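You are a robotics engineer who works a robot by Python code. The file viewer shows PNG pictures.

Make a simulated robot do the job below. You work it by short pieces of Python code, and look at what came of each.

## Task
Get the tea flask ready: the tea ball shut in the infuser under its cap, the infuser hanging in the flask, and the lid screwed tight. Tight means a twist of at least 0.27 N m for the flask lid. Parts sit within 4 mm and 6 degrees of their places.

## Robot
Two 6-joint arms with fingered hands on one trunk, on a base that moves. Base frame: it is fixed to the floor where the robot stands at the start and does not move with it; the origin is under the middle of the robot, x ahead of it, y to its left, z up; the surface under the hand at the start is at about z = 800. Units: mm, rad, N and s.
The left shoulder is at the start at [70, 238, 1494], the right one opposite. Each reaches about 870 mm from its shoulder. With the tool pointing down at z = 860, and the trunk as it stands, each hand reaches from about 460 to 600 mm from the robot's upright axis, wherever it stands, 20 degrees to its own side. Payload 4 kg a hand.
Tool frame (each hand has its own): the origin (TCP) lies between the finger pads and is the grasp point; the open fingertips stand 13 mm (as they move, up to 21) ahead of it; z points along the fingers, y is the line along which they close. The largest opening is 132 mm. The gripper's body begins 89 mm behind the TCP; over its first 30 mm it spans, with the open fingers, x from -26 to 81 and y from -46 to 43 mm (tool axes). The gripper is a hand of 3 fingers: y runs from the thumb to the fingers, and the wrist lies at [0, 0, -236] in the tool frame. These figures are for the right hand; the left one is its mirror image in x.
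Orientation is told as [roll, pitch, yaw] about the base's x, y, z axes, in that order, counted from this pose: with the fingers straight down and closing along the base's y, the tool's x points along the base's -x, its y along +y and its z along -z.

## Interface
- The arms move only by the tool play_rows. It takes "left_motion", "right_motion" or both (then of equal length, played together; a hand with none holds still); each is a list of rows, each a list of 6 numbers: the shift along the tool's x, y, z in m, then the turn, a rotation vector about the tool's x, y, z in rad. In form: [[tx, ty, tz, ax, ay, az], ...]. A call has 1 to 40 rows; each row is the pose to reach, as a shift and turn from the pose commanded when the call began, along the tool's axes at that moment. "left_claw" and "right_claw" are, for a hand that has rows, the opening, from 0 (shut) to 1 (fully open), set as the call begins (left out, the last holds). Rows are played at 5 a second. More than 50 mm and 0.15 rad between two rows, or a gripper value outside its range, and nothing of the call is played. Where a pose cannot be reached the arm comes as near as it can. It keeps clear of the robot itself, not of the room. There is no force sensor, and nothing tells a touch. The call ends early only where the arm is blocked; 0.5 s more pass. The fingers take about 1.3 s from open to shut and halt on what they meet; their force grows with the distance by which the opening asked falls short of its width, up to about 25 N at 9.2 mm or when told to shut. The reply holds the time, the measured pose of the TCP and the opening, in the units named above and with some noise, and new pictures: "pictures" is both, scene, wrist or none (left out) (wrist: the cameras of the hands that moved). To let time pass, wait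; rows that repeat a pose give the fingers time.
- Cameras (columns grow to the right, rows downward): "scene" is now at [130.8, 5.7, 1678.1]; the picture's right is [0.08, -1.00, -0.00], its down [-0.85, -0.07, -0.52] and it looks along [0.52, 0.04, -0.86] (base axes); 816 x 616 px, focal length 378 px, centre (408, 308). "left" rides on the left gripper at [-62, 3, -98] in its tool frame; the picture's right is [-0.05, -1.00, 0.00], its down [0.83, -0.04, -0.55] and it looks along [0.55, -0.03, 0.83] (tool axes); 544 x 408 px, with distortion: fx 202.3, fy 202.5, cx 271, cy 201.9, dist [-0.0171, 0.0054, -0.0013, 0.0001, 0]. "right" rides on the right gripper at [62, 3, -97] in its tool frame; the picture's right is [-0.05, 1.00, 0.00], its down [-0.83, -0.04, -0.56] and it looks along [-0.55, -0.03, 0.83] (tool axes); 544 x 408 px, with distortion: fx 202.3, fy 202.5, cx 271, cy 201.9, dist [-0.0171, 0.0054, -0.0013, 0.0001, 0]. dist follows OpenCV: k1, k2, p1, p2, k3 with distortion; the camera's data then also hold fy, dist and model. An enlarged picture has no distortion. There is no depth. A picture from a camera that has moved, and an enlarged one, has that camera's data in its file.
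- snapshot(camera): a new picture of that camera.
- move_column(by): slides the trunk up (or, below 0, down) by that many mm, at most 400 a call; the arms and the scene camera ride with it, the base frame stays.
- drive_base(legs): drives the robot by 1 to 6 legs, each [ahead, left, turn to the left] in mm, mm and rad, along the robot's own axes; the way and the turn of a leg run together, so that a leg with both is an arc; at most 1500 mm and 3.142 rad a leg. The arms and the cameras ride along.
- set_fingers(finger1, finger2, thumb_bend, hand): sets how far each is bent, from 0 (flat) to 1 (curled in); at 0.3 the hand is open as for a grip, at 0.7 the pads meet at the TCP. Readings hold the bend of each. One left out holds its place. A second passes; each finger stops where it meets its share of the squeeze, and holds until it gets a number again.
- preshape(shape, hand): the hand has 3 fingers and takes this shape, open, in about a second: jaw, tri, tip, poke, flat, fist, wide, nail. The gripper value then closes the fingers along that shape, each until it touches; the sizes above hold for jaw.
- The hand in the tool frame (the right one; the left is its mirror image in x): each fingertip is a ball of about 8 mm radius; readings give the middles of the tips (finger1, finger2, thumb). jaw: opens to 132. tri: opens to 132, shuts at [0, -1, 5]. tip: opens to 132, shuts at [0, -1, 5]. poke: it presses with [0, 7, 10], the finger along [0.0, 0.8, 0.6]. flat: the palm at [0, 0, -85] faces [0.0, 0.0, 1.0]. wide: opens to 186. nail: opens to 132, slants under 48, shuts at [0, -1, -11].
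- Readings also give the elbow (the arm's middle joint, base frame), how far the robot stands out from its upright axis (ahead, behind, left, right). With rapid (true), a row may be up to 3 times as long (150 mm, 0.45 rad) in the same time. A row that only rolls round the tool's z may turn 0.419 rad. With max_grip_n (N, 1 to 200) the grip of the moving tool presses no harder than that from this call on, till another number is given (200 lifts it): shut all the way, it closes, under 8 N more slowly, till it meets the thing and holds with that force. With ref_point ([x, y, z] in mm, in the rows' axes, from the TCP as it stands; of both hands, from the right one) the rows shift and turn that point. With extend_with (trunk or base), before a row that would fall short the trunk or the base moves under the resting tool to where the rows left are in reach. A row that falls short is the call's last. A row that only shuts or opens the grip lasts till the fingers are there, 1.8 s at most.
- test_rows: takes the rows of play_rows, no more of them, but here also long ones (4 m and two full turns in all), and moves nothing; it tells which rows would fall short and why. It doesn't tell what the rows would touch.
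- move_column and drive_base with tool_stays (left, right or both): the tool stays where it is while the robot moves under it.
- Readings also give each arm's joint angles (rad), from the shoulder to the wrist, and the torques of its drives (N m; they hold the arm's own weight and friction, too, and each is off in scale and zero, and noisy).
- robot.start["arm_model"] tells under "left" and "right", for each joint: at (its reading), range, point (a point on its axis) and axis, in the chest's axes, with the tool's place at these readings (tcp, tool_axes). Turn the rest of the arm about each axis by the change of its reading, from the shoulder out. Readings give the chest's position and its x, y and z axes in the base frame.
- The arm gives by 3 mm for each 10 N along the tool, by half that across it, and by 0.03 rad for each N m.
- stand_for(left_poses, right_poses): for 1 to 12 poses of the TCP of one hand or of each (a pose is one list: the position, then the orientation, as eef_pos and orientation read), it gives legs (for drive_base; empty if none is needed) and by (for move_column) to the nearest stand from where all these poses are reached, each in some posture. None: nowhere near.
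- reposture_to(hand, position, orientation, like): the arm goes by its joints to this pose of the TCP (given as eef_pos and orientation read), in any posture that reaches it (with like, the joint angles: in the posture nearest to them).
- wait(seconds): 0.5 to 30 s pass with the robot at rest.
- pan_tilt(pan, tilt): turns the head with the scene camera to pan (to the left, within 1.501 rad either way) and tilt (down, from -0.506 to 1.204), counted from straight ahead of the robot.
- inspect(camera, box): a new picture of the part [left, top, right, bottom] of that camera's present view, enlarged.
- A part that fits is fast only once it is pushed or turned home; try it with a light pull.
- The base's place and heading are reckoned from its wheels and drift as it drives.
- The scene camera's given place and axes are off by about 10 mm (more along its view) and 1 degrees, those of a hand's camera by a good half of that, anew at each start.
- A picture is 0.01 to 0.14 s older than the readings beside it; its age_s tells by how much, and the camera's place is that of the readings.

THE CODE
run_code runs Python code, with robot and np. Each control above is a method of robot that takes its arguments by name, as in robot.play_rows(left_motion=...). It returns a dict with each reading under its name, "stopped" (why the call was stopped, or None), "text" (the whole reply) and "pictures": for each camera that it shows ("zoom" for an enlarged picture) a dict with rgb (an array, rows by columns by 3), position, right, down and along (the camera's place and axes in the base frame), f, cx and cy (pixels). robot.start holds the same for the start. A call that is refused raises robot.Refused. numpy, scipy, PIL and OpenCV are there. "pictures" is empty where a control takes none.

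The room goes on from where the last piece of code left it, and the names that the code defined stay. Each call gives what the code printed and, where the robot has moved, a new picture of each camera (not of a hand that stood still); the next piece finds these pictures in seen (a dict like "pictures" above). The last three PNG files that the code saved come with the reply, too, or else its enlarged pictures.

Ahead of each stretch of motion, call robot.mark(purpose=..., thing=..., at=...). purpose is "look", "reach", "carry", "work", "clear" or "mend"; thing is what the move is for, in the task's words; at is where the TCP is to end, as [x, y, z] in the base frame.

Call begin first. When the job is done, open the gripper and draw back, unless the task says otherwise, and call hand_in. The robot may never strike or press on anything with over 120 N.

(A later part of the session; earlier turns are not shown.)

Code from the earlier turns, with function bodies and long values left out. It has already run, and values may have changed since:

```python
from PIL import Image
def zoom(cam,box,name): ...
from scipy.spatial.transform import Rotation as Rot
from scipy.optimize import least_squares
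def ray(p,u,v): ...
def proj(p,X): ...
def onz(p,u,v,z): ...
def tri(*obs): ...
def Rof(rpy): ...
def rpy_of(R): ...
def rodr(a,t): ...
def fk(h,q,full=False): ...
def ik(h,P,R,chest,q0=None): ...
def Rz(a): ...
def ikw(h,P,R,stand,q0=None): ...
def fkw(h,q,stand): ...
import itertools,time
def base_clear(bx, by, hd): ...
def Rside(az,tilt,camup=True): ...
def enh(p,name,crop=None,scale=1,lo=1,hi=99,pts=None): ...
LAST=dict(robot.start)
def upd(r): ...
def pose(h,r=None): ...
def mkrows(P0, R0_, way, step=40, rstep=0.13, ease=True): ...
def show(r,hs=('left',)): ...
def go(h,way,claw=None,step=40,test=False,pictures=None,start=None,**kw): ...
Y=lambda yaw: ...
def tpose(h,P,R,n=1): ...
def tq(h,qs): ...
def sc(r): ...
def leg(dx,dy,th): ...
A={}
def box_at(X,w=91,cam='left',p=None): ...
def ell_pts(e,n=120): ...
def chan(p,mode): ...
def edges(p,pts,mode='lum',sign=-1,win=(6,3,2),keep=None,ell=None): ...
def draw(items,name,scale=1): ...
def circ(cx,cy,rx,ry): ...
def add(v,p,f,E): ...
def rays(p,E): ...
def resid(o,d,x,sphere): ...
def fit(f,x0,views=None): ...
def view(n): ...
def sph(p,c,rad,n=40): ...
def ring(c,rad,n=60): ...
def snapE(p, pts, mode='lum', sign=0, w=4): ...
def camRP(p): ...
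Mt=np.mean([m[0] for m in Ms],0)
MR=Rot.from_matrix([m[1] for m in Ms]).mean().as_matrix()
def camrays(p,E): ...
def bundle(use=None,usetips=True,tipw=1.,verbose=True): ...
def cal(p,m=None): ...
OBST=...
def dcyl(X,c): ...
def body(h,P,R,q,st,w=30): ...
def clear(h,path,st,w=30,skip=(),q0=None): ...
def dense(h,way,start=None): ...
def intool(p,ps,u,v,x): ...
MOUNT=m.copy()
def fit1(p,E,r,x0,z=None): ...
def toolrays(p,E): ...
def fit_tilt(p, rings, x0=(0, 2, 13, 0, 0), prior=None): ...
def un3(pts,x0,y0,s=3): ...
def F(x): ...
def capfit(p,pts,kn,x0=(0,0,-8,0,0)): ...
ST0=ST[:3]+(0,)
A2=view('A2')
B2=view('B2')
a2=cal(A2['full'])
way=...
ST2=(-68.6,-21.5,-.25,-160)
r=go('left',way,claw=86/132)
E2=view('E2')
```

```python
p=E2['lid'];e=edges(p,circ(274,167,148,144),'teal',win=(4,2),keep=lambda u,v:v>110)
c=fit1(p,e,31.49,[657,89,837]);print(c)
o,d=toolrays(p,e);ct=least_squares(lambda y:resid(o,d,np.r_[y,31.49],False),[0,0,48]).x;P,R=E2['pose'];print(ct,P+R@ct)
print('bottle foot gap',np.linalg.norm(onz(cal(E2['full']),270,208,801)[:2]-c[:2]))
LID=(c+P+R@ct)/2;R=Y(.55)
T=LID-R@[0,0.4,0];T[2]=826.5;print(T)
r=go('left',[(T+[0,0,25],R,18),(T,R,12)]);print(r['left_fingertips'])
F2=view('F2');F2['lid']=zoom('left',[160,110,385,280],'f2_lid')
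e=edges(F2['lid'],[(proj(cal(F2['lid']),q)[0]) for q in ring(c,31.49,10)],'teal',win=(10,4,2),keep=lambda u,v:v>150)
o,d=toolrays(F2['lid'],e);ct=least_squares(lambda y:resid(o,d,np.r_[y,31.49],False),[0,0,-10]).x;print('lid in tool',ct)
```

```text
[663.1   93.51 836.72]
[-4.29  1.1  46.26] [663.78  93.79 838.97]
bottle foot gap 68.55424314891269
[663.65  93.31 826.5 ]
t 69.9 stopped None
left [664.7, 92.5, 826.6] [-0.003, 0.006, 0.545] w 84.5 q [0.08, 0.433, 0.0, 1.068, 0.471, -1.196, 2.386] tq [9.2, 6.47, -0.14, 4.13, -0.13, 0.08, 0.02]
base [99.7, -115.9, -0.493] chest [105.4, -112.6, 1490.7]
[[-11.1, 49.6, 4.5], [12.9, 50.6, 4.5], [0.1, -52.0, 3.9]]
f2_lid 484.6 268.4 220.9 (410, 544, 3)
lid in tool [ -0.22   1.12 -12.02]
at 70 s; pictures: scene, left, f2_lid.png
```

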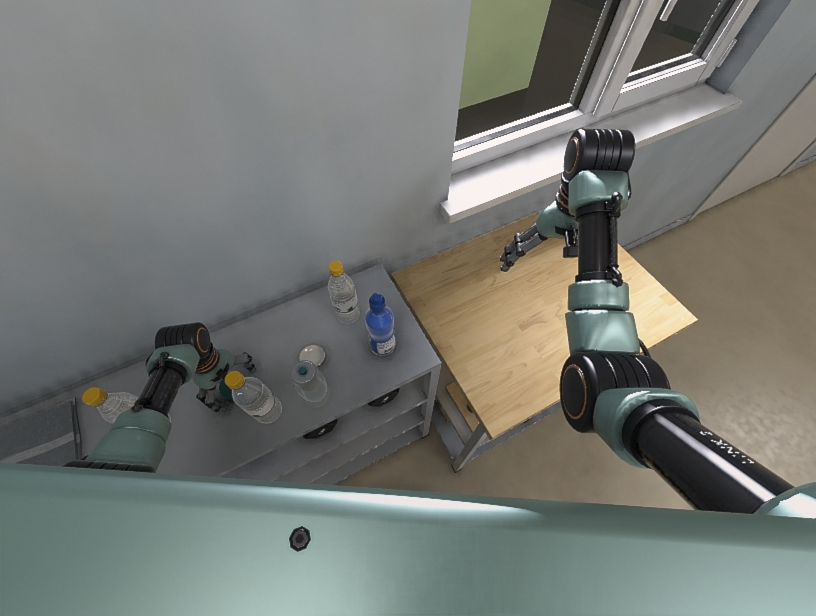

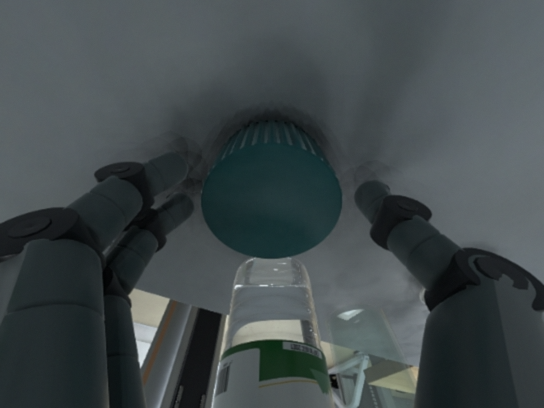

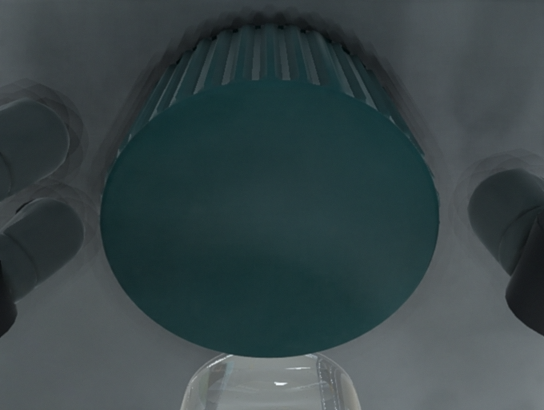

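```python
r=upd(robot.play_rows(left_motion=[[0]*6]*5,left_claw=0.0,max_grip_n=16));show(r);print(r['left_fingertips'],r['left_bend'])
robot.mark(purpose='carry',thing='flask lid',at=[569,-79,1020])
P,R=pose('left')
r=go('left',[(P+[0,0,12],Y(.55),6),((685,90,900),Y(.58),30)]);print(r['left_fingertips'])
G2=view('G2');G2['lid']=zoom('left',[160,110,385,280],'g2_lid')
def lidfit(p,x0=(0,1,-12,0,0)):
    # top edge of the held lid, in the tool frame
    dR=Rot.from_rotvec(MOUNT[3:]/1000).as_matrix();Rc=MR@dR
    pt=dict(p);pt.update(position=Mt+MR@MOUNT[:3],right=Rc[:,0],down=Rc[:,1],along=Rc[:,2])
    e=edges(p,proj(pt,ring(x0[:3],31.49,10)),'teal',win=(10,4,2),keep=lambda u,v:v>200 and not(v<270 and(u<110 or u>430)))
    return pt,e
pt,e=lidfit(G2['lid']);enh(G2['lid'],'e1',None,2,2,99.5,pts=e)
```

```text
t 72.5 stopped None
left [664.6, 92.8, 826.9] [-0.003, 0.005, 0.545] w 54.4 q [0.08, 0.433, 0.0, 1.072, 0.469, -1.196, 2.388] tq [9.75, 6.24, -0.18, 3.95, -0.03, 0.09, 0.0]
base [99.7, -115.9, -0.493] chest [105.1, -112.4, 1490.7]
[[-12.0, 33.9, 5.0], [13.0, 34.3, 4.4], [0.5, -37.6, 4.1]] [0.54, 0.54, 0.53]
t 74.7 stopped None
left [684.2, 90.0, 899.8] [-0.001, 0.001, 0.586] w 54.4 q [0.056, 0.522, 0.0, 1.312, 0.529, -1.4, 2.517] tq [10.79, 6.77, -0.21, 3.86, -0.17, 0.15, -0.02]
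base [99.7, -115.9, -0.493] chest [105.2, -112.3, 1490.7]
[[-12.0, 33.9, 5.0], [13.0, 34.3, 4.4], [0.5, -37.6, 4.1]]
g2_lid 484.6 268.4 220.9 (410, 544, 3)
at 75 s; pictures: scene, left, g2_lid.png, e1.png
```

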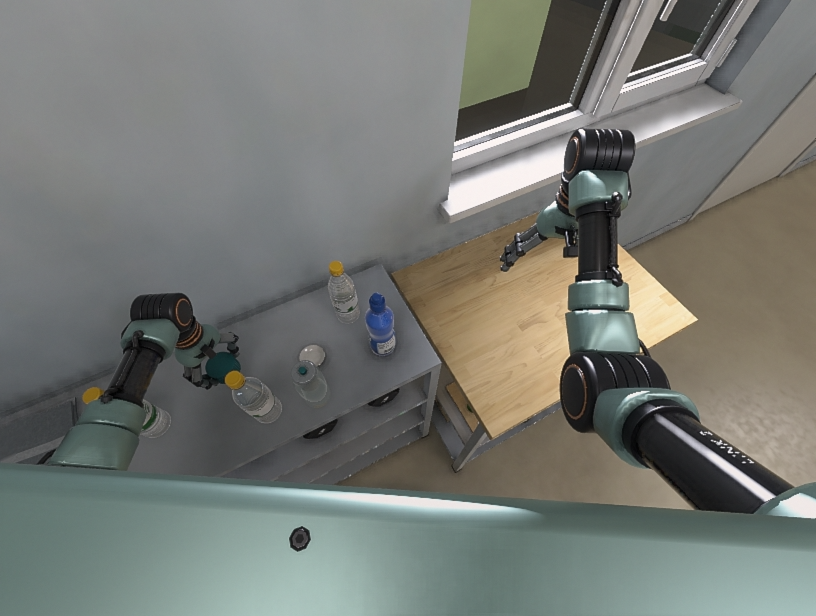

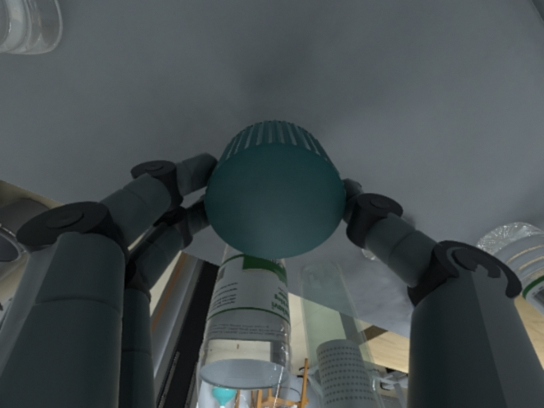

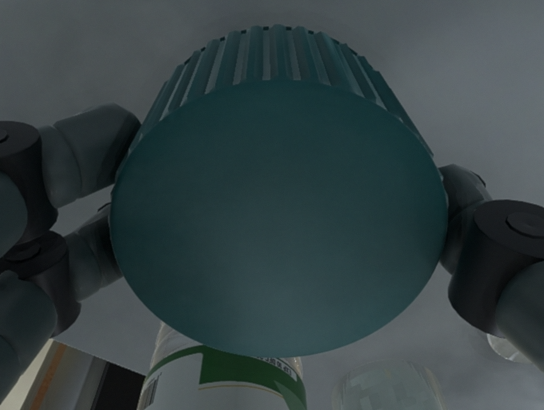

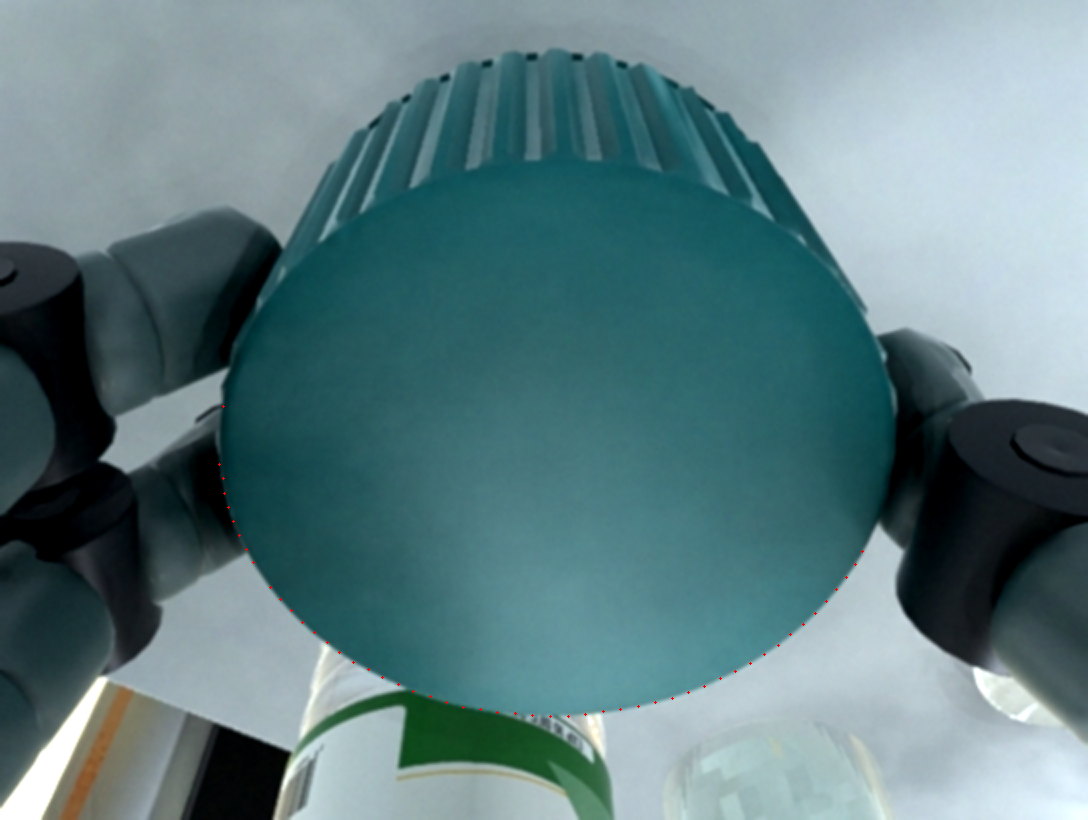

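```python
o,d=toolrays(G2['lid'],e);LT=least_squares(lambda y:resid(o,d,np.r_[y,31.49],False),[0,0,-10],loss='soft_l1').x;print('lid in tool',LT)
way=[((705,20,965),Y(.62)),((670,-65,1012),Y(.68)),((600,-82,1023),Y(.72)),((569,-79,1023),Y(.72),20)]
clear('left',dense('left',way),ST0,55)
r=go('left',way,test=True);assert r['text'].startswith('every')
r=go('left',way)
H2=view('H2');H2['lid']=zoom('left',[200,60,345,170],'h2_lid')
H2['sc']=zoom('scene',[245,315,355,405],'h2_sc')
bx,by,hd=LAST['robot x, y, heading'];cp=np.array(LAST['chest position'][:2]);hd=-.49
dv=Rz(-hd)[:2,:2]@(np.array(ST2[:2])-cp);print(dv,leg(dv[0],dv[1],ST2[2]-hd))
```

```text
lid in tool [  0.37  -0.51 -11.5 ]
joint margin 0.06 {'A': (33, 'fing', [688.0, -22.0, 988.0]), 'C': (95, 'fing', [689.0, 72.0, 916.0]), 'B': (121, 'fing', [670.0, -65.0, 1012.0]), 'blue': (123, 'fing', [600.0, -82.0, 1023.0]), 'flask': (46, 'fing', [623.0, -76.0, 1019.0]), 'wall': (69, 'cam', [705.0, 20.0, 965.0])}
10 every row is in reach
left fingertips at the last pose, as now bent (base frame): [[555.0, -46.0, 1017.0], [537.0, -62.0, 1017.0], [593.0, -108.0, 1018.0]]
t 77.3 stopped None
left [567.8, -79.0, 1022.3] [0.005, -0.002, 0.716] w 54.3 q [-0.031, 0.047, 0.0, 1.981, 0.047, -1.95, 2.798] tq [9.15, 1.3, -0.17, 4.52, -0.01, 0.0, 0.0]
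base [99.7, -115.9, -0.493] chest [102.0, -114.2, 1491.0]
h2_lid 748.8 266.4 527.4 (410, 544, 3)
h2_sc 2587.4 1147.2 -47.9 (616, 816, 3)
[-194.15    1.5 ] [-193.0397576635777, 24.79461649363107, 0.24]
at 77 s; pictures: scene, left, h2_lid.png, h2_sc.png
```

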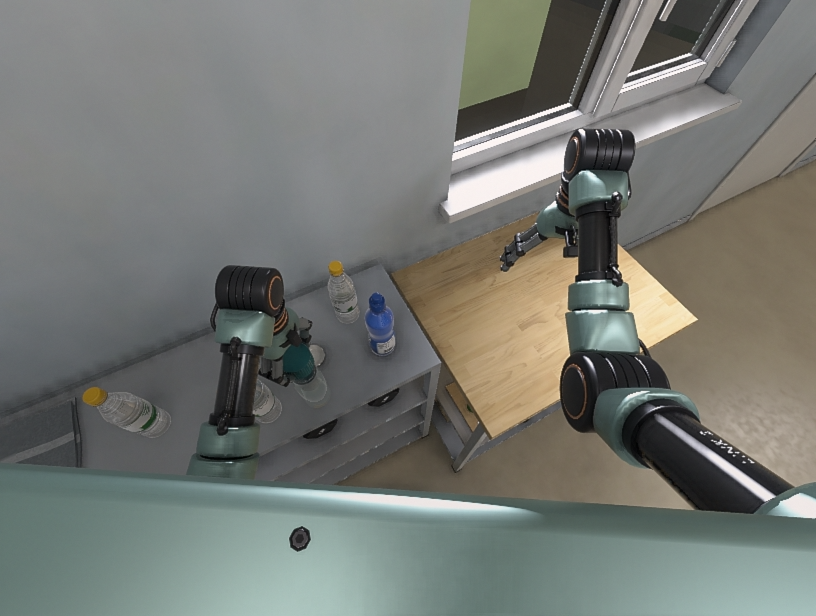

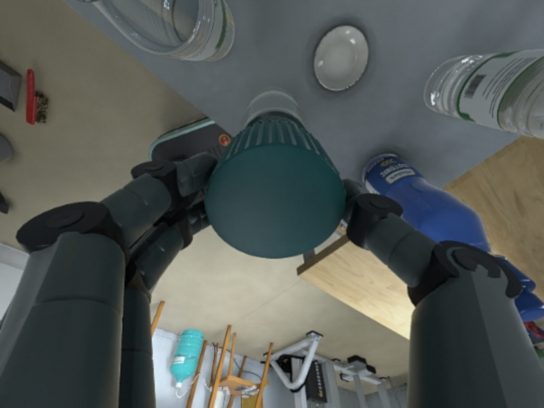

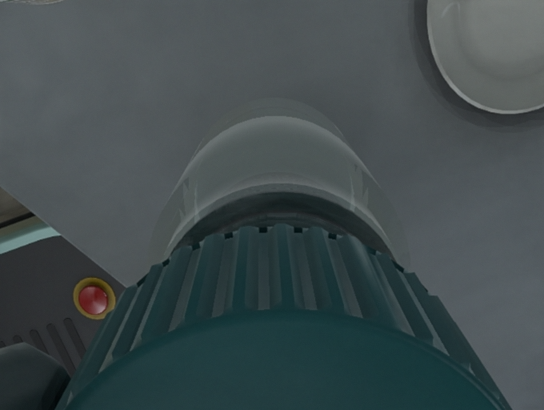

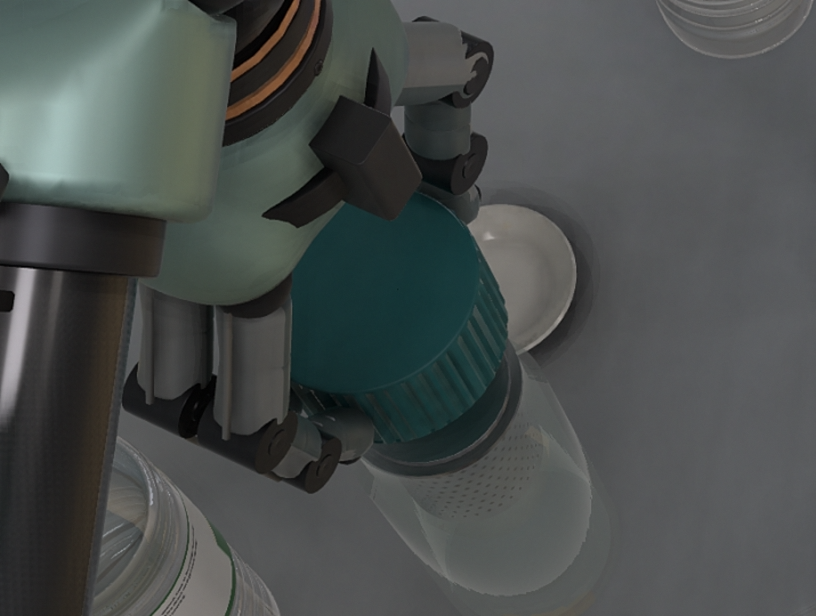

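```python
Lg=leg(dv[0],dv[1],ST2[2]-hd);q=LAST['left_joint angles'];out=[]
for f in np.linspace(.1,1,10):
    th=Lg[2]*f;M_=np.array([[np.sin(th),-(1-np.cos(th))],[1-np.cos(th),np.sin(th)]])/th
    b=cp+Rz(hd)[:2,:2]@(M_@np.array(Lg[:2])*f);r_=ikw('left',(568,-79,1022),Y(.72),(b[0],b[1],hd+th,0),q);q=r_[0];out.append(round(sc(r_),2))
print(out);assert min(out)>0
r=upd(robot.drive_base(legs=[Lg],tool_stays='left'));show(r,('left','right'));print(r['text'][:300])
```

```text
[np.float64(0.07), np.float64(0.08), np.float64(0.08), np.float64(0.05), np.float64(0.03), np.float64(0.03), np.float64(0.04), np.float64(0.05), np.float64(0.06), np.float64(0.1)]
t 82.5 stopped None
left [564.7, -78.5, 1020.6] [0.0, -0.005, 0.716] w 54.3 q [0.846, -0.239, 0.0, 0.649, -0.164, -1.508, 2.728] tq [23.92, -2.08, -0.16, 4.51, -0.06, 0.11, 0.0]
right [434.3, -374.5, 1119.6] [0.0, 0.002, -0.25] w 131.5 q [0.62, -0.049, 0.0, 1.401, -0.044, -2.019, -1.562] tq [15.47, -1.66, -0.28, 5.88, 0.03, 0.01, -0.02]
base [-74.7, -17.3, -0.256] chest [-69.4, -19.8, 1491.9]
t: 82.5
left_eef_pos: [564.7, -78.5, 1020.6]
left_orientation: [0.0, -0.005, 0.716]
left_grip_width: 54.3
left_shape: jaw
left_bend: [0.54, 0.54, 0.53]
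left_fingertips: [[-12.0, 33.9, 5.0], [13.0, 34.3, 4.4], [0.5, -36.6, 4.0]]
left_joint angles: [0.846, -0.239, 0.0, 0.649, -0.164, -1.508, 2.728]
le
at 83 s; pictures: scene, right
```

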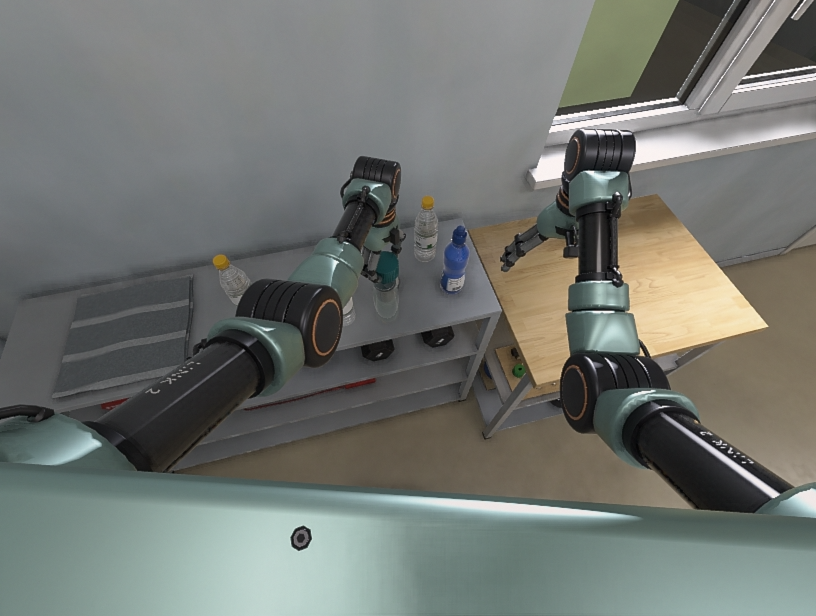

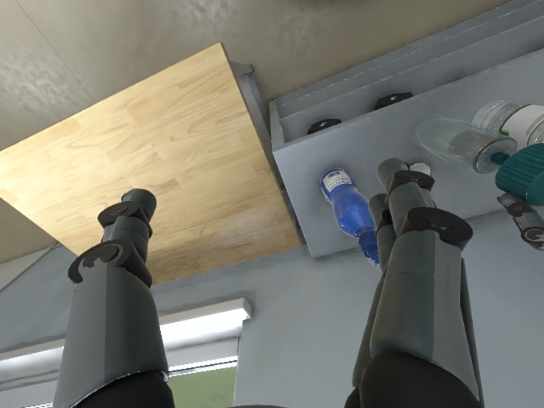

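```python
I2=view('I2');I2['lid']=zoom('left',[200,60,345,170],'i2_lid')
def dishfit(V):
    p=cal(V['full']);e=edges(V['full'],proj(p,ring([668,-96,812.3],31.7,10)),win=(5,3,2));return fit1(V['full'],e,31.7,[668,-96],z=812.3)
d0,d1=dishfit(H2),dishfit(I2);print(d0,d1,d1-d0)
Image.fromarray(I2['full']['rgb']).save('i2_full.png')
FL2=np.array([568.8,-79.2])+(d1-d0)[:2];print('flask',FL2)
cp=LAST['chest position'];ST2=(cp[0],cp[1],-.252,-160)
print(Rz(.252)@np.r_[FL2-cp[:2],0])
for dz in(-140,-160):
  st=ST2[:3]+(dz,)
  print(dz,[round(sc(ikw('left',(*FL2,z),Y(.72),st,LAST['left_joint angles'])),3) for z in(1021,990,955)])
  for az in(.95,1.05,1.15):
    print('  ',az,[(round(sc(r_),2),round(r_[0][3],2)) for r_ in [ikw('right',(*FL2,880),Rside(az,tl,False),st,[.5,-.2,0,.5,1.3,-1,2.4]) for tl in(.3,.38,.45)]])
```

```text
i2_lid 748.8 266.4 527.4 (410, 544, 3)
[670.02 -93.59  31.75] [666.02 -92.53  31.76] [-4.    1.06  0.01]
flask [564.8  -78.14]
[628.72 101.63   0.  ]
-140 [np.float64(0.061), np.float64(0.058), np.float64(0.061)]
   0.95 [(np.float64(-0.21), np.float64(0.19)), (np.float64(0.04), np.float64(0.49)), (np.float64(-0.23), np.float64(0.53))]
   1.05 [(np.float64(-0.31), np.float64(0.19)), (np.float64(-0.26), np.float64(0.19)), (np.float64(-0.21), np.float64(0.19))]
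   1.15 [(np.float64(-0.42), np.float64(0.19)), (np.float64(-0.37), np.float64(0.19)), (np.float64(-0.32), np.float64(0.19))]
-160 [np.float64(0.054), np.float64(0.059), np.float64(0.059)]
   0.95 [(np.float64(0.03), np.float64(0.57)), (np.float64(-0.23), np.float64(0.63)), (np.float64(-0.32), np.float64(0.56))]
   1.05 [(np.float64(-0.23), np.float64(0.19)), (np.float64(0.08), np.float64(0.41)), (np.float64(-0.22), np.float64(0.5))]
   1.15 [(np.float64(-0.34), np.float64(0.19)), (np.float64(-0.29), np.float64(0.19)), (np.float64(-0.24), np.float64(0.19))]
at 83 s; pictures: i2_lid.png, i2_full.png
```

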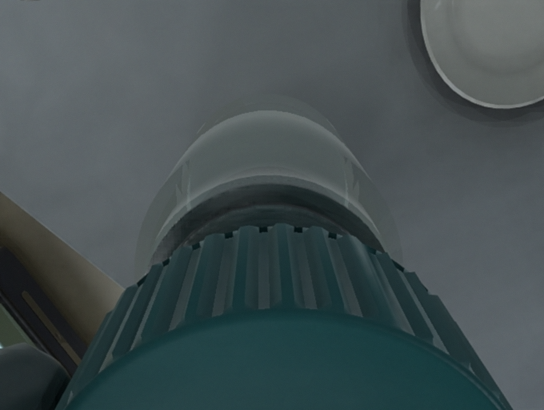

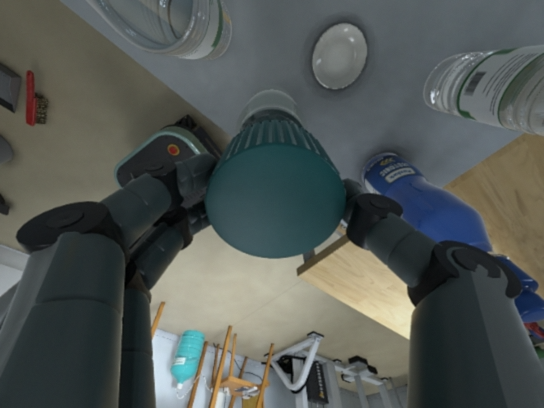

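```python
robot.mark(purpose='reach',thing='flask',at=[565,-78,880])
r=upd(robot.move_column(by=-165,tool_stays='left'));show(r,('left','right'))
cp=LAST['chest position'];ST2=(cp[0],cp[1],-.252,cp[2]-1490-2);print(ST2)
for h in('left','right'):
    P,R,J=fk(h,LAST[h+'_joint angles'],True);print(h,Rz(ST2[2])@P+[ST2[0],ST2[1],1490+ST2[3]]-LAST[h+'_eef_pos'])
J2=view('J2');J2['sc']=zoom('scene',box_at((565,-78,920),136,cam='scene'),'j2_sc')
```

```text
t 85.6 stopped None
left [563.5, -78.1, 1021.4] [0.002, -0.006, 0.718] w 54.3 q [0.911, -0.281, 0.0, 1.054, -0.192, -1.976, 2.684] tq [23.2, -2.25, -0.06, 4.43, -0.06, 0.14, 0.02]
right [434.4, -373.5, 955.9] [0.0, 0.002, -0.25] w 131.5 q [0.621, -0.049, 0.0, 1.4, -0.044, -2.019, -1.562] tq [15.01, -2.06, -0.16, 5.93, 0.02, 0.04, 0.0]
base [-74.8, -17.3, -0.256] chest [-70.9, -19.8, 1327.1]
(-70.9, -19.8, -0.252, -164.9000000000001)
left [-3.43 -1.15  2.32]
right [-2.91 -0.3   2.46]
j2_sc 2260.9 569.5 693.7 (616, 816, 3)
at 86 s; pictures: scene, right, j2_sc.png
```

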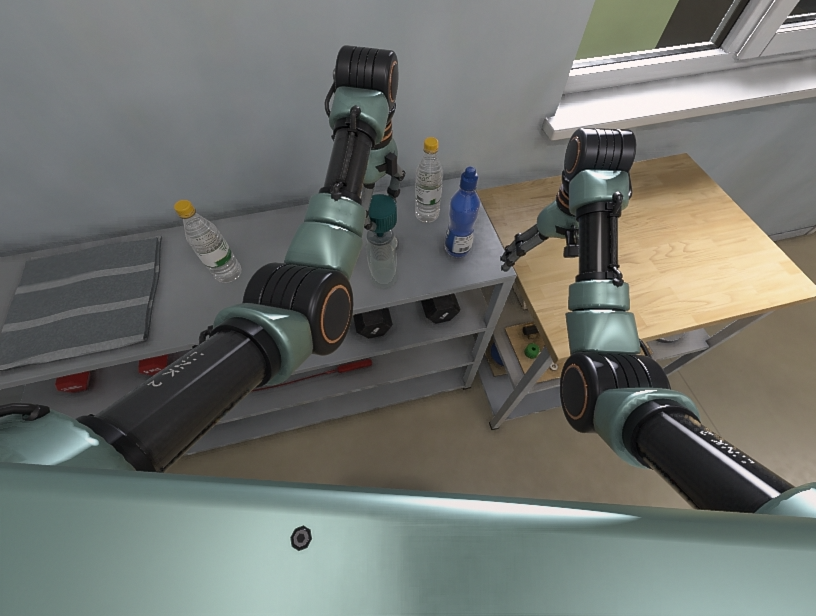

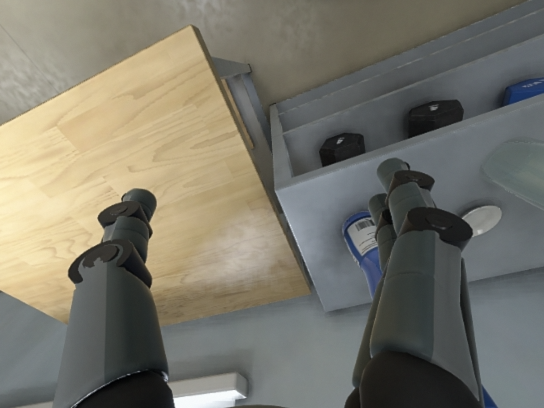

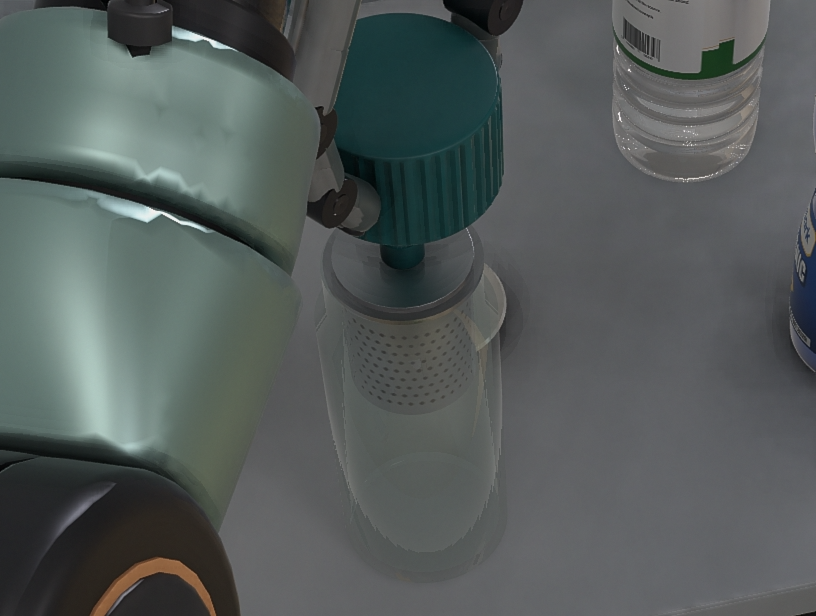

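```python
for k in OBST: OBST[k]=[(c[0]-4,c[1]+1)+tuple(c[2:]) for c in OBST[k]]
OFF=np.array([2.9,.3,-2.5])
RH=Rside(1.04,.36,False);HOLD=np.r_[FL2,880.];PRE=HOLD-RH[:,2]*85
qh=ikw('right',HOLD-OFF,RH,ST2,[.5,-.2,0,.5,1.3,-1,2.4]);qp=ikw('right',PRE-OFF,RH,ST2,qh[0]);print(qh,sc(qh),qp,sc(qp),PRE)
qa=np.array(LAST['right_joint angles']);qb=qp[0]
def qpath(f):
    q=qa+(qb-qa)*f
    g=np.clip(f*1.15,0,1);q[6]=qa[6]+(qb[6]-qa[6])*g
    return q
def fkpose(h,q,st):
    P,R=fk(h,q);return Rz(st[2])@P+[st[0],st[1],1490+st[3]]+OFF,Rz(st[2])@R
fs=np.linspace(0,1,400);ps=[fkpose('right',qpath(f),ST2) for f in fs]
path=[];last=ps[0]
for pp in ps[1:]:
    if np.linalg.norm(pp[0]-last[0])>35 or np.linalg.norm(Rot.from_matrix(last[1].T@pp[1]).as_rotvec())>.125: path.append(pp);last=pp
path.append((PRE,RH));print(len(path),[p[0].round().tolist() for p in path[::4]])
clear('right',path,ST2,110)
clear('right',dense('right',[(HOLD,RH)],start=(PRE,RH)),ST2,100,skip=('flask',),q0=list(qb))
low=min((X[:,2]-rad).min() for P,R in path+[(HOLD,RH)] for X,rad in [v for k,v in body('right',P,R,qb,ST2,110).items() if k in('cam','fing','hand')]);print('lowest',low)
P0,R0_=pose('right')
def rows_of(P0,R0_,path): return [[float(x) for x in list(R0_.T@(P-P0)/1000)+list(Rot.from_matrix(R0_.T@R).as_rotvec())] for P,R in path]
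rows=rows_of(P0,R0_,path)
print(robot.test_rows(right_motion=rows+rows_of(P0,R0_,[((PRE+HOLD)/2,RH),(HOLD,RH)]))['text'])
```

```text
(array([ 0.68, -0.21,  0.  ,  0.53,  1.18, -1.03,  2.94]), np.float64(5.712672396548482e-12), np.float64(0.05942932662079148)) 0.05843596094630965 (array([ 0.52, -0.08,  0.  ,  0.85,  1.25, -1.23,  3.  ]), np.float64(18.605015434920087), np.float64(2.5712765250318625e-13)) -0.38605015434920087 [ 524.53 -146.75  909.94]
38 [[438.0, -366.0, 950.0], [453.0, -335.0, 930.0], [464.0, -304.0, 915.0], [473.0, -274.0, 905.0], [482.0, -245.0, 898.0], [489.0, -221.0, 895.0], [496.0, -199.0, 894.0], [503.0, -180.0, 895.0], [511.0, -166.0, 898.0], [523.0, -152.0, 901.0]]
joint margin -0.37 {'A': (137, 'fing', [525.0, -147.0, 910.0]), 'C': (378, 'fing', [525.0, -147.0, 910.0]), 'B': (173, 'fing', [523.0, -152.0, 901.0]), 'blue': (44, 'cam', [496.0, -199.0, 894.0]), 'flask': (33, 'fing', [505.0, -176.0, 896.0]), 'wall': (271, 'fing', [525.0, -147.0, 910.0])}
joint margin -0.3 {'A': (58, 'fing', [565.0, -78.0, 880.0]), 'C': (300, 'fing', [565.0, -78.0, 880.0]), 'B': (157, 'fing', [565.0, -78.0, 880.0]), 'blue': (58, 'fing', [538.0, -124.0, 900.0]), 'wall': (229, 'fing', [565.0, -78.0, 880.0])}
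lowest 831.3204684555471
right hand would fall short: row 25, 26, 27, 28, 29, 30, 31, 32, 33, 34, 35, 36, 37, 38, 39, 40 (row 25: the arm is stretched; short by 6.0 mm and 5.166 rad; another posture of the arm reaches the last pose; with extend_with the robot looks for a place from which the rows are in reach)
right fingertips at the last pose, as now bent (base frame): [[500.0, -40.0, 867.0], [504.0, -32.0, 890.0], [630.0, -112.0, 879.0]]
at 86 s; pictures: scene
```

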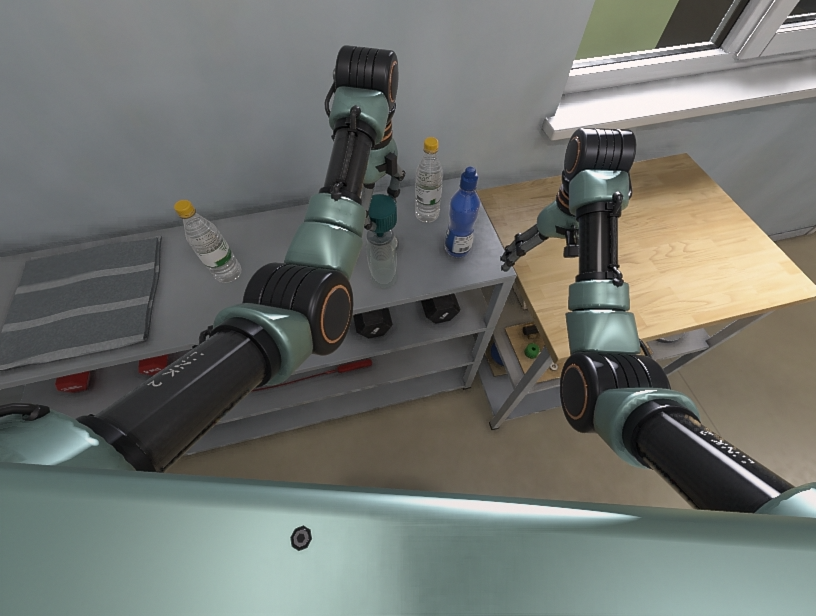

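```python
rollz=lambda a:Rot.from_rotvec([0,0,a]).as_matrix()
for a in(-.05,.05): print(a,ikw('right',HOLD-OFF,RH@rollz(a),ST2,qh[0])[0])
RH2=RH@rollz(-.05);PRE=HOLD-RH[:,2]*90;RP=RH@rollz(-.22)
qp=ikw('right',PRE-OFF,RP,ST2,qh[0]);print(qp,sc(qp));qb=qp[0]
def qpath(f):
    q=qa+(qb-qa)*f
    q[[0,1,3]]=(qa+(qb-qa)*f**1.4)[[0,1,3]]
    return q
ps=[fkpose('right',qpath(f),ST2) for f in np.linspace(0,1,600)]
path=[];last=ps[0]
for pp in ps[1:]:
    if np.linalg.norm(Rot.from_matrix(last[1].T@pp[1]).as_rotvec())>.122: path.append(pp);last=pp
path.append((PRE,RP));print(len(path),[p[0].round().tolist() for p in path[::4]])
clear('right',path,ST2,110)
def unwrap(rows):
    out=[];prev=np.zeros(3)
    for r_ in rows:
        v=np.array(r_[3:]);n=np.linalg.norm(v)
        if n>1e-9:
            v2=v/n*(n-2*np.pi)
            if np.linalg.norm(v2-prev)<np.linalg.norm(v-prev):v=v2
        out.append(r_[:3]+[float(x) for x in v]);prev=v
    return out
rows=unwrap(rows_of(P0,R0_,path));print('max step',np.linalg.norm(np.diff(np.array(rows)[:,3:],axis=0),axis=1).max())
print(robot.test_rows(right_motion=unwrap(rows_of(P0,R0_,path[1::2]+[(PRE,RP),((PRE+HOLD)/2,RH@rollz(-.13)),(HOLD,RH2)])))['text'])
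```

```text
-0.05 [ 0.68 -0.21  0.    0.53  1.18 -1.03  2.89]
0.05 [ 0.68 -0.21  0.    0.53  1.18 -1.03  2.99]
(array([ 0.45, -0.09,  0.  ,  1.04,  1.14, -1.24,  2.96]), np.float64(6.500704005137285e-13), np.float64(0.0385011398159798)) 0.0385011398159798
39 [[441.0, -367.0, 955.0], [462.0, -338.0, 946.0], [477.0, -308.0, 938.0], [489.0, -278.0, 932.0], [498.0, -249.0, 927.0], [505.0, -223.0, 923.0], [510.0, -200.0, 921.0], [514.0, -182.0, 919.0], [518.0, -166.0, 917.0], [521.0, -155.0, 914.0]]
joint margin 0.02 {'A': (147, 'fing', [522.0, -151.0, 912.0]), 'C': (388, 'fing', [522.0, -151.0, 912.0]), 'B': (174, 'fing', [522.0, -153.0, 913.0]), 'blue': (33, 'fing', [494.0, -263.0, 929.0]), 'flask': (31, 'fing', [517.0, -170.0, 918.0]), 'wall': (274, 'fing', [522.0, -151.0, 912.0])}
max step 0.24459304221002445
every row is in reach
right fingertips at the last pose, as now bent (base frame): [[500.0, -41.0, 864.0], [503.0, -33.0, 886.0], [631.0, -111.0, 882.0]]
at 86 s; pictures: scene
```

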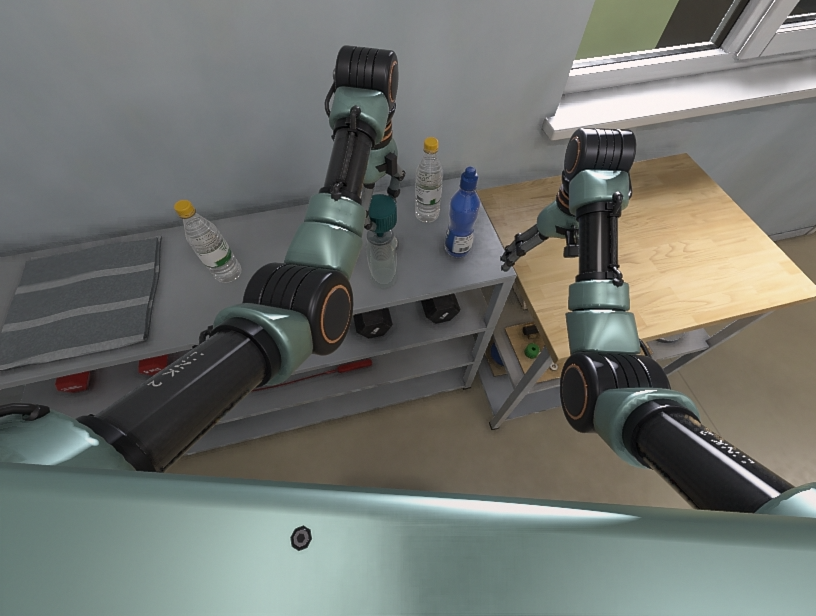

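```python
print('blue cap',tri((seen['scene'],470,172),(cal(I2['full']),512,276)),'foot',onz(seen['scene'],459,248,801)+[2,5,0],onz(cal(I2['full']),385,178,801))
def qpath(f):
    q=qa+(qb-qa)*f
    q[[0,1,3]]=(qa+(qb-qa)*min(1,f*1.2))[[0,1,3]]
    q[0]-=.07*np.sin(np.pi*f);q[3]+=.10*np.sin(np.pi*f)
    return q
ps=[fkpose('right',qpath(f),ST2) for f in np.linspace(0,1,600)]
path=[];last=ps[0]
for pp in ps[1:]:
    if np.linalg.norm(Rot.from_matrix(last[1].T@pp[1]).as_rotvec())>.122: path.append(pp);last=pp
path.append((PRE,RP));print(len(path),[p[0].round().tolist() for p in path[::4]])
clear('right',path,ST2,110)
t=robot.test_rows(right_motion=unwrap(rows_of(P0,R0_,path[1::2]+[(PRE,RP)])))['text'];print(t);assert t.startswith('every')
r1=rows_of(P0,R0_,path[:17]);r2=rows_of(*path[16],path[17:])
for rr in(r1,r2):print(np.linalg.norm(np.diff(np.r_[[[0]*6],rr][:,3:],axis=0),axis=1).max(),np.linalg.norm(rr[-1][3:]))
```

```text
blue cap (array([ 637.71, -269.05, 1009.99]), [2.3, 2.3]) foot [ 625.43 -263.37  801.  ] [ 625.67 -286.27  801.  ]
39 [[437.0, -365.0, 948.0], [444.0, -331.0, 923.0], [449.0, -297.0, 903.0], [454.0, -265.0, 889.0], [458.0, -235.0, 880.0], [463.0, -208.0, 874.0], [469.0, -185.0, 872.0], [476.0, -166.0, 871.0], [488.0, -154.0, 877.0], [513.0, -151.0, 902.0]]
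joint margin 0.02 {'A': (142, 'fing', [482.0, -155.0, 871.0]), 'C': (386, 'fing', [482.0, -155.0, 871.0]), 'B': (174, 'fing', [522.0, -151.0, 912.0]), 'blue': (47, 'fing', [522.0, -151.0, 912.0]), 'flask': (27, 'fing', [488.0, -154.0, 877.0]), 'wall': (274, 'fing', [522.0, -151.0, 912.0])}
every row is in reach
right fingertips at the last pose, as now bent (base frame): [[459.0, -119.0, 884.0], [458.0, -109.0, 906.0], [589.0, -179.0, 926.0]]
0.1311900689390873 2.1012896761994733
0.13132113445110746 2.689353423290114
at 86 s; pictures: scene
```

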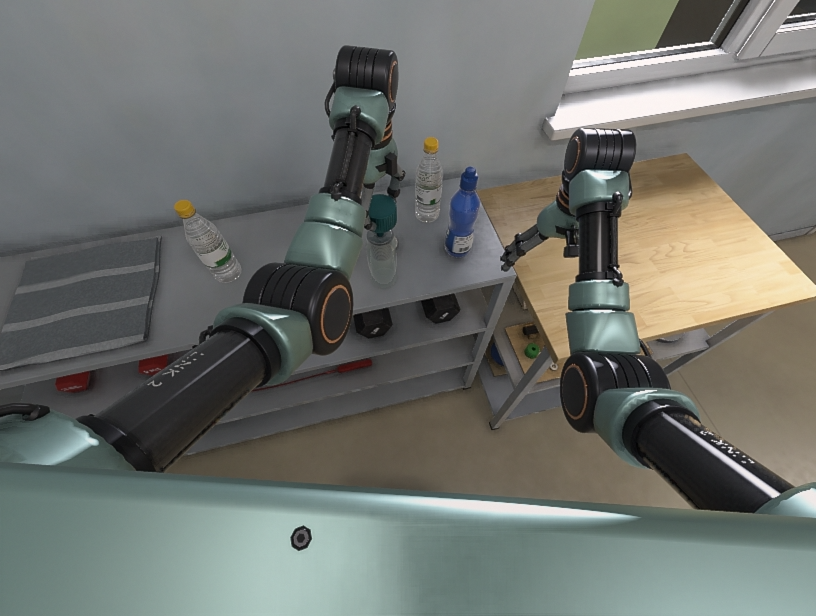

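```python
n=len(path);path2=[]
for i,(P,R) in enumerate(path):
    f=(i+1)/n;P=P.copy();P[2]=956+(PRE[2]-956)*f**.8;path2.append((P,R))
OBST['blue']=[(632,-273,800,960,36),(632,-273,960,1020,20)]
clear('right',path2,ST2,104)
print('lowest',min((X[:,2]-rad).min() for P,R in path2 for k,(X,rad) in body('right',P,R,qb,ST2,104).items() if k in('cam','fing','hand')))
t=robot.test_rows(right_motion=unwrap(rows_of(P0,R0_,path2[1::2]+[(PRE,RP)])))['text'];print(t);assert t.startswith('every')
r=upd(robot.play_rows(right_motion=rows_of(P0,R0_,path2[:17]),right_claw=100/132));show(r,('right',))
assert r['stopped'] is None and np.linalg.norm(pose('right')[0]-path2[16][0])<6
r=upd(robot.play_rows(right_motion=rows_of(*path2[16],path2[17:])));show(r,('right','left'));print(r['right_fingertips'])
K2={'pose':pose('right')};K2['full']=robot.snapshot(camera='right')['pictures']['right']
K2['sc']=zoom('scene',box_at((550,-110,900),160,cam='scene'),'k2_sc')
```

```text
joint margin 0.01 {'A': (143, 'fing', [482.0, -155.0, 918.0]), 'C': (387, 'fing', [482.0, -155.0, 918.0]), 'B': (177, 'fing', [522.0, -151.0, 912.0]), 'blue': (36, 'fing', [522.0, -151.0, 912.0]), 'flask': (28, 'fing', [494.0, -153.0, 916.0]), 'wall': (277, 'fing', [522.0, -151.0, 912.0])}
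lowest 856.1188318831848
every row is in reach
right fingertips at the last pose, as now bent (base frame): [[459.0, -119.0, 884.0], [458.0, -109.0, 906.0], [589.0, -179.0, 926.0]]
t 90.1 stopped None
right [456.7, -233.9, 933.5] [-0.232, 0.538, -2.364] w 97.5 q [0.475, -0.079, 0.0, 1.433, 0.52, -1.782, 0.654] tq [13.26, -2.88, -0.23, 6.6, 0.36, 0.04, 0.03]
base [-74.8, -17.3, -0.256] chest [-71.3, -19.6, 1327.1]
t 94.9 stopped None
right [522.3, -150.4, 910.9] [-0.52, -1.154, 1.6] w 97.5 q [0.445, -0.087, 0.0, 1.045, 1.14, -1.239, 2.962] tq [12.95, -3.25, -0.29, 6.94, 0.64, 0.02, 0.02]
left [563.8, -78.9, 1020.6] [0.002, -0.006, 0.718] w 54.3 q [0.911, -0.279, 0.0, 1.052, -0.192, -1.972, 2.684] tq [23.71, -2.25, -0.19, 4.47, -0.09, 0.07, -0.02]
base [-74.8, -17.3, -0.256] chest [-71.1, -19.6, 1327.1]
[[12.2, 58.6, 5.2], [-12.1, 58.2, 4.5], [0.0, -59.4, 3.6]]
k2_sc 1924.5 458.9 585.5 (616, 816, 3)
at 95 s; pictures: scene, right, k2_sc.png
```

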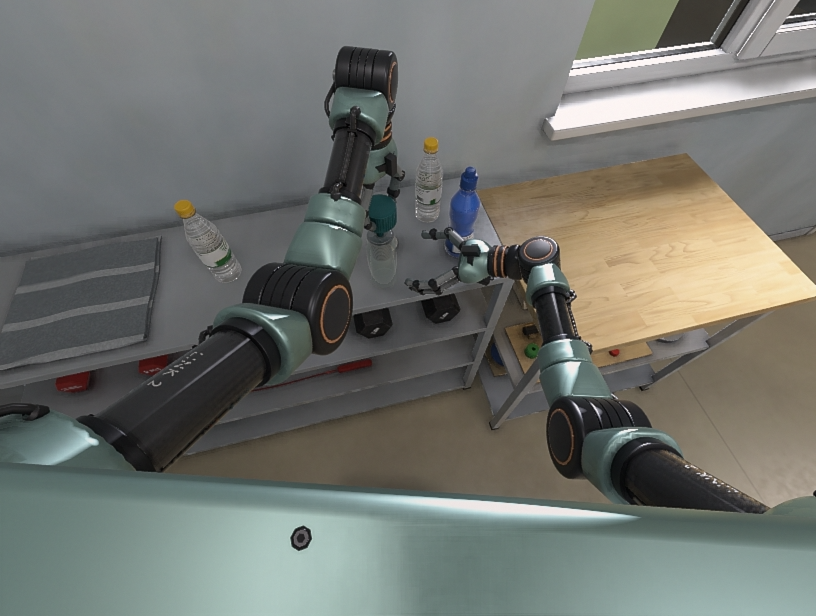

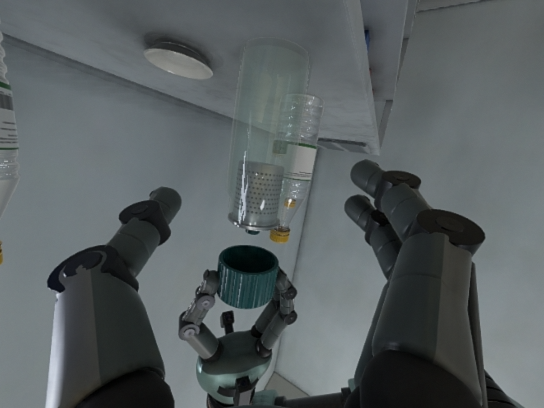

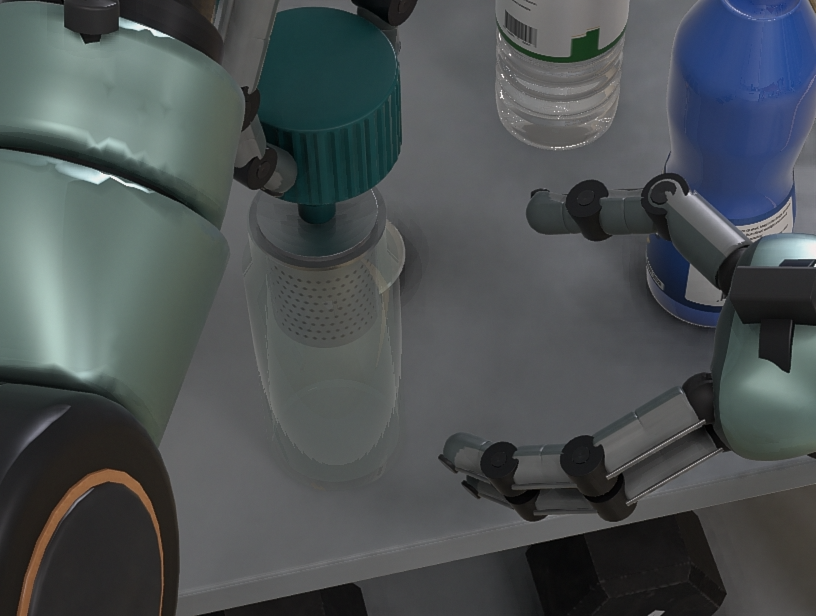

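```python
print('flange by right cam',tri((K2['full'],253,221),(J2['sc'],403,262)), proj(K2['full'],[[*FL2,951],[*FL2,801]]))
HT=HOLD-RH[:,2]*3.5
way=[((PRE+HT)/2,RH@rollz(-.13),23),(HT,RH2,12)]
r=go('right',way,test=True);assert r['text'].startswith('every')
r=go('right',way)
L2={'pose':pose('right')};L2['full']=robot.snapshot(camera='right')['pictures']['right']
L2['z']=zoom('right',[140,110,420,320],'l2_z')
L2['sc']=zoom('scene',box_at((560,-90,900),136,cam='scene'),'l2_sc')
```

```text
flange by right cam (array([564.93, -80.04, 951.93]), [5.8, 5.8]) [[259.27 216.89]
 [283.71  49.83]]
6 every row is in reach
right fingertips at the last pose, as now bent (base frame): [[512.0, -52.0, 866.0], [515.0, -44.0, 889.0], [615.0, -106.0, 884.0]]
t 97.3 stopped None
right [561.8, -81.2, 881.0] [-0.147, -1.209, 1.196] w 97.5 q [0.646, -0.202, 0.0, 0.595, 1.161, -1.042, 2.916] tq [15.02, -4.31, -0.32, 5.86, 0.65, -0.18, 0.0]
base [-74.8, -17.3, -0.256] chest [-71.1, -19.3, 1327.1]
l2_z 388.3 254.3 178.5 (410, 544, 3)
l2_sc 2268.2 528.0 650.0 (616, 816, 3)
at 97 s; pictures: scene, right, l2_z.png, l2_sc.png
```

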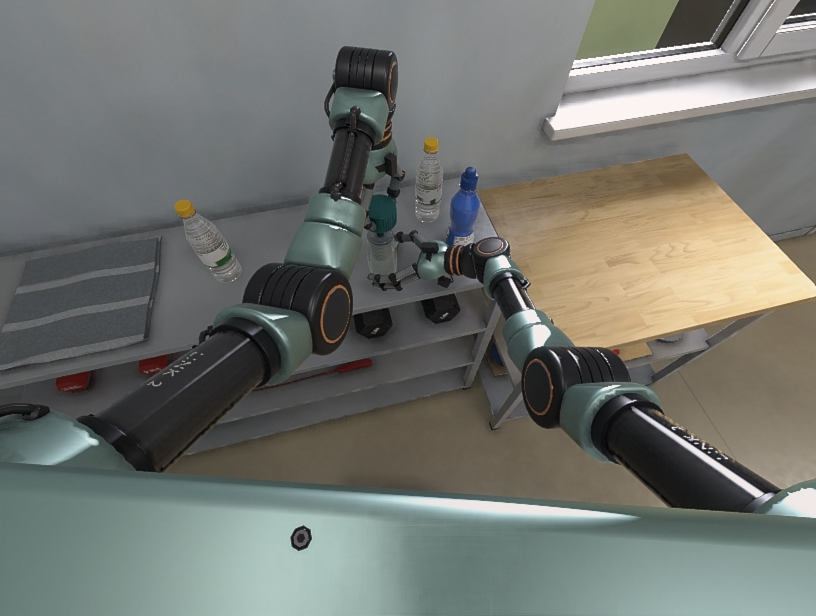

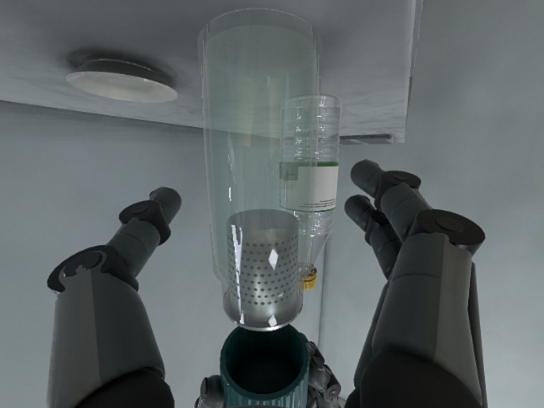

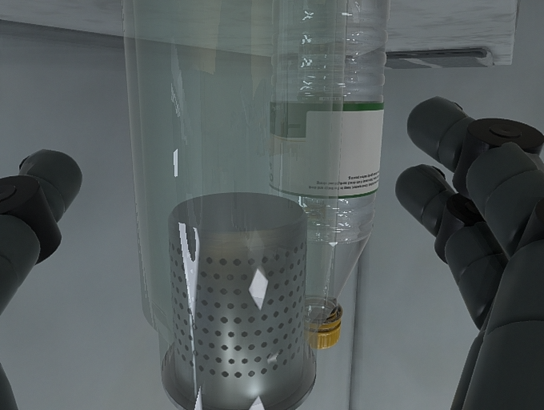

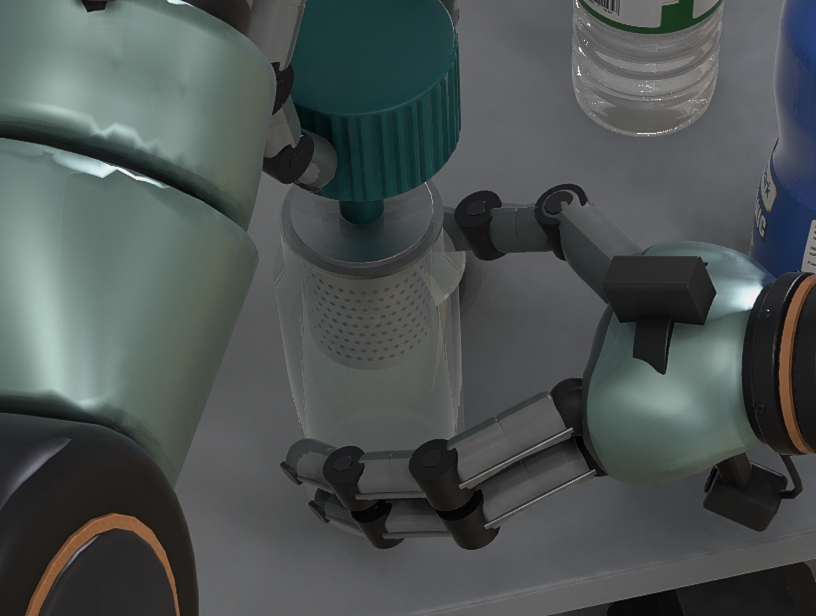

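```python
dl=RH2.T@(np.r_[RH[:2,2]/np.linalg.norm(RH[:2,2])*3,0])+[0,-1.4,0]
r=upd(robot.play_rows(right_motion=[[*(dl/1000),0,0,0]]));show(r,('right',))
r=upd(robot.play_rows(right_motion=[[0]*6]*6,right_claw=0.0,max_grip_n=25));show(r,('right','left'));print(r['right_fingertips'],r['right_bend'])
M2=view('M2');M2['lid']=zoom('left',[200,60,345,170],'m2_lid')
M2['r']=zoom('right',[170,250,380,408],'m2_r')
M2['sc']=zoom('scene',[315,170,451,273],'m2_sc')
```

```text
t 97.8 stopped None
right [563.8, -79.7, 881.7] [-0.147, -1.209, 1.196] w 97.5 q [0.668, -0.206, 0.0, 0.552, 1.173, -1.03, 2.896] tq [15.1, -4.13, -0.26, 6.07, 0.65, -0.19, -0.06]
base [-74.8, -17.3, -0.256] chest [-68.8, -18.4, 1325.8]
t 101.0 stopped None
right [563.7, -79.8, 881.6] [-0.145, -1.209, 1.194] w 57.0 q [0.667, -0.206, 0.0, 0.553, 1.171, -1.03, 2.897] tq [15.12, -4.59, -0.26, 6.1, 0.62, -0.21, -0.04]
left [563.8, -78.6, 1020.6] [0.002, -0.006, 0.718] w 54.0 q [0.911, -0.279, 0.0, 1.054, -0.192, -1.974, 2.684] tq [23.71, -1.94, -0.22, 4.53, -0.06, 0.07, 0.02]
base [-74.7, -17.3, -0.256] chest [-68.9, -18.5, 1325.8]
[[11.9, 35.6, 5.2], [-12.2, 34.0, 4.8], [0.5, -39.9, 3.9]] [0.53, 0.54, 0.51]
m2_lid 748.8 266.4 527.4 (410, 544, 3)
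m2_r 513.4 261.7 -122.2 (410, 544, 3)
m2_sc 2260.9 557.5 825.3 (616, 816, 3)
at 101 s; pictures: scene, right, m2_lid.png, m2_r.png, m2_sc.png
```

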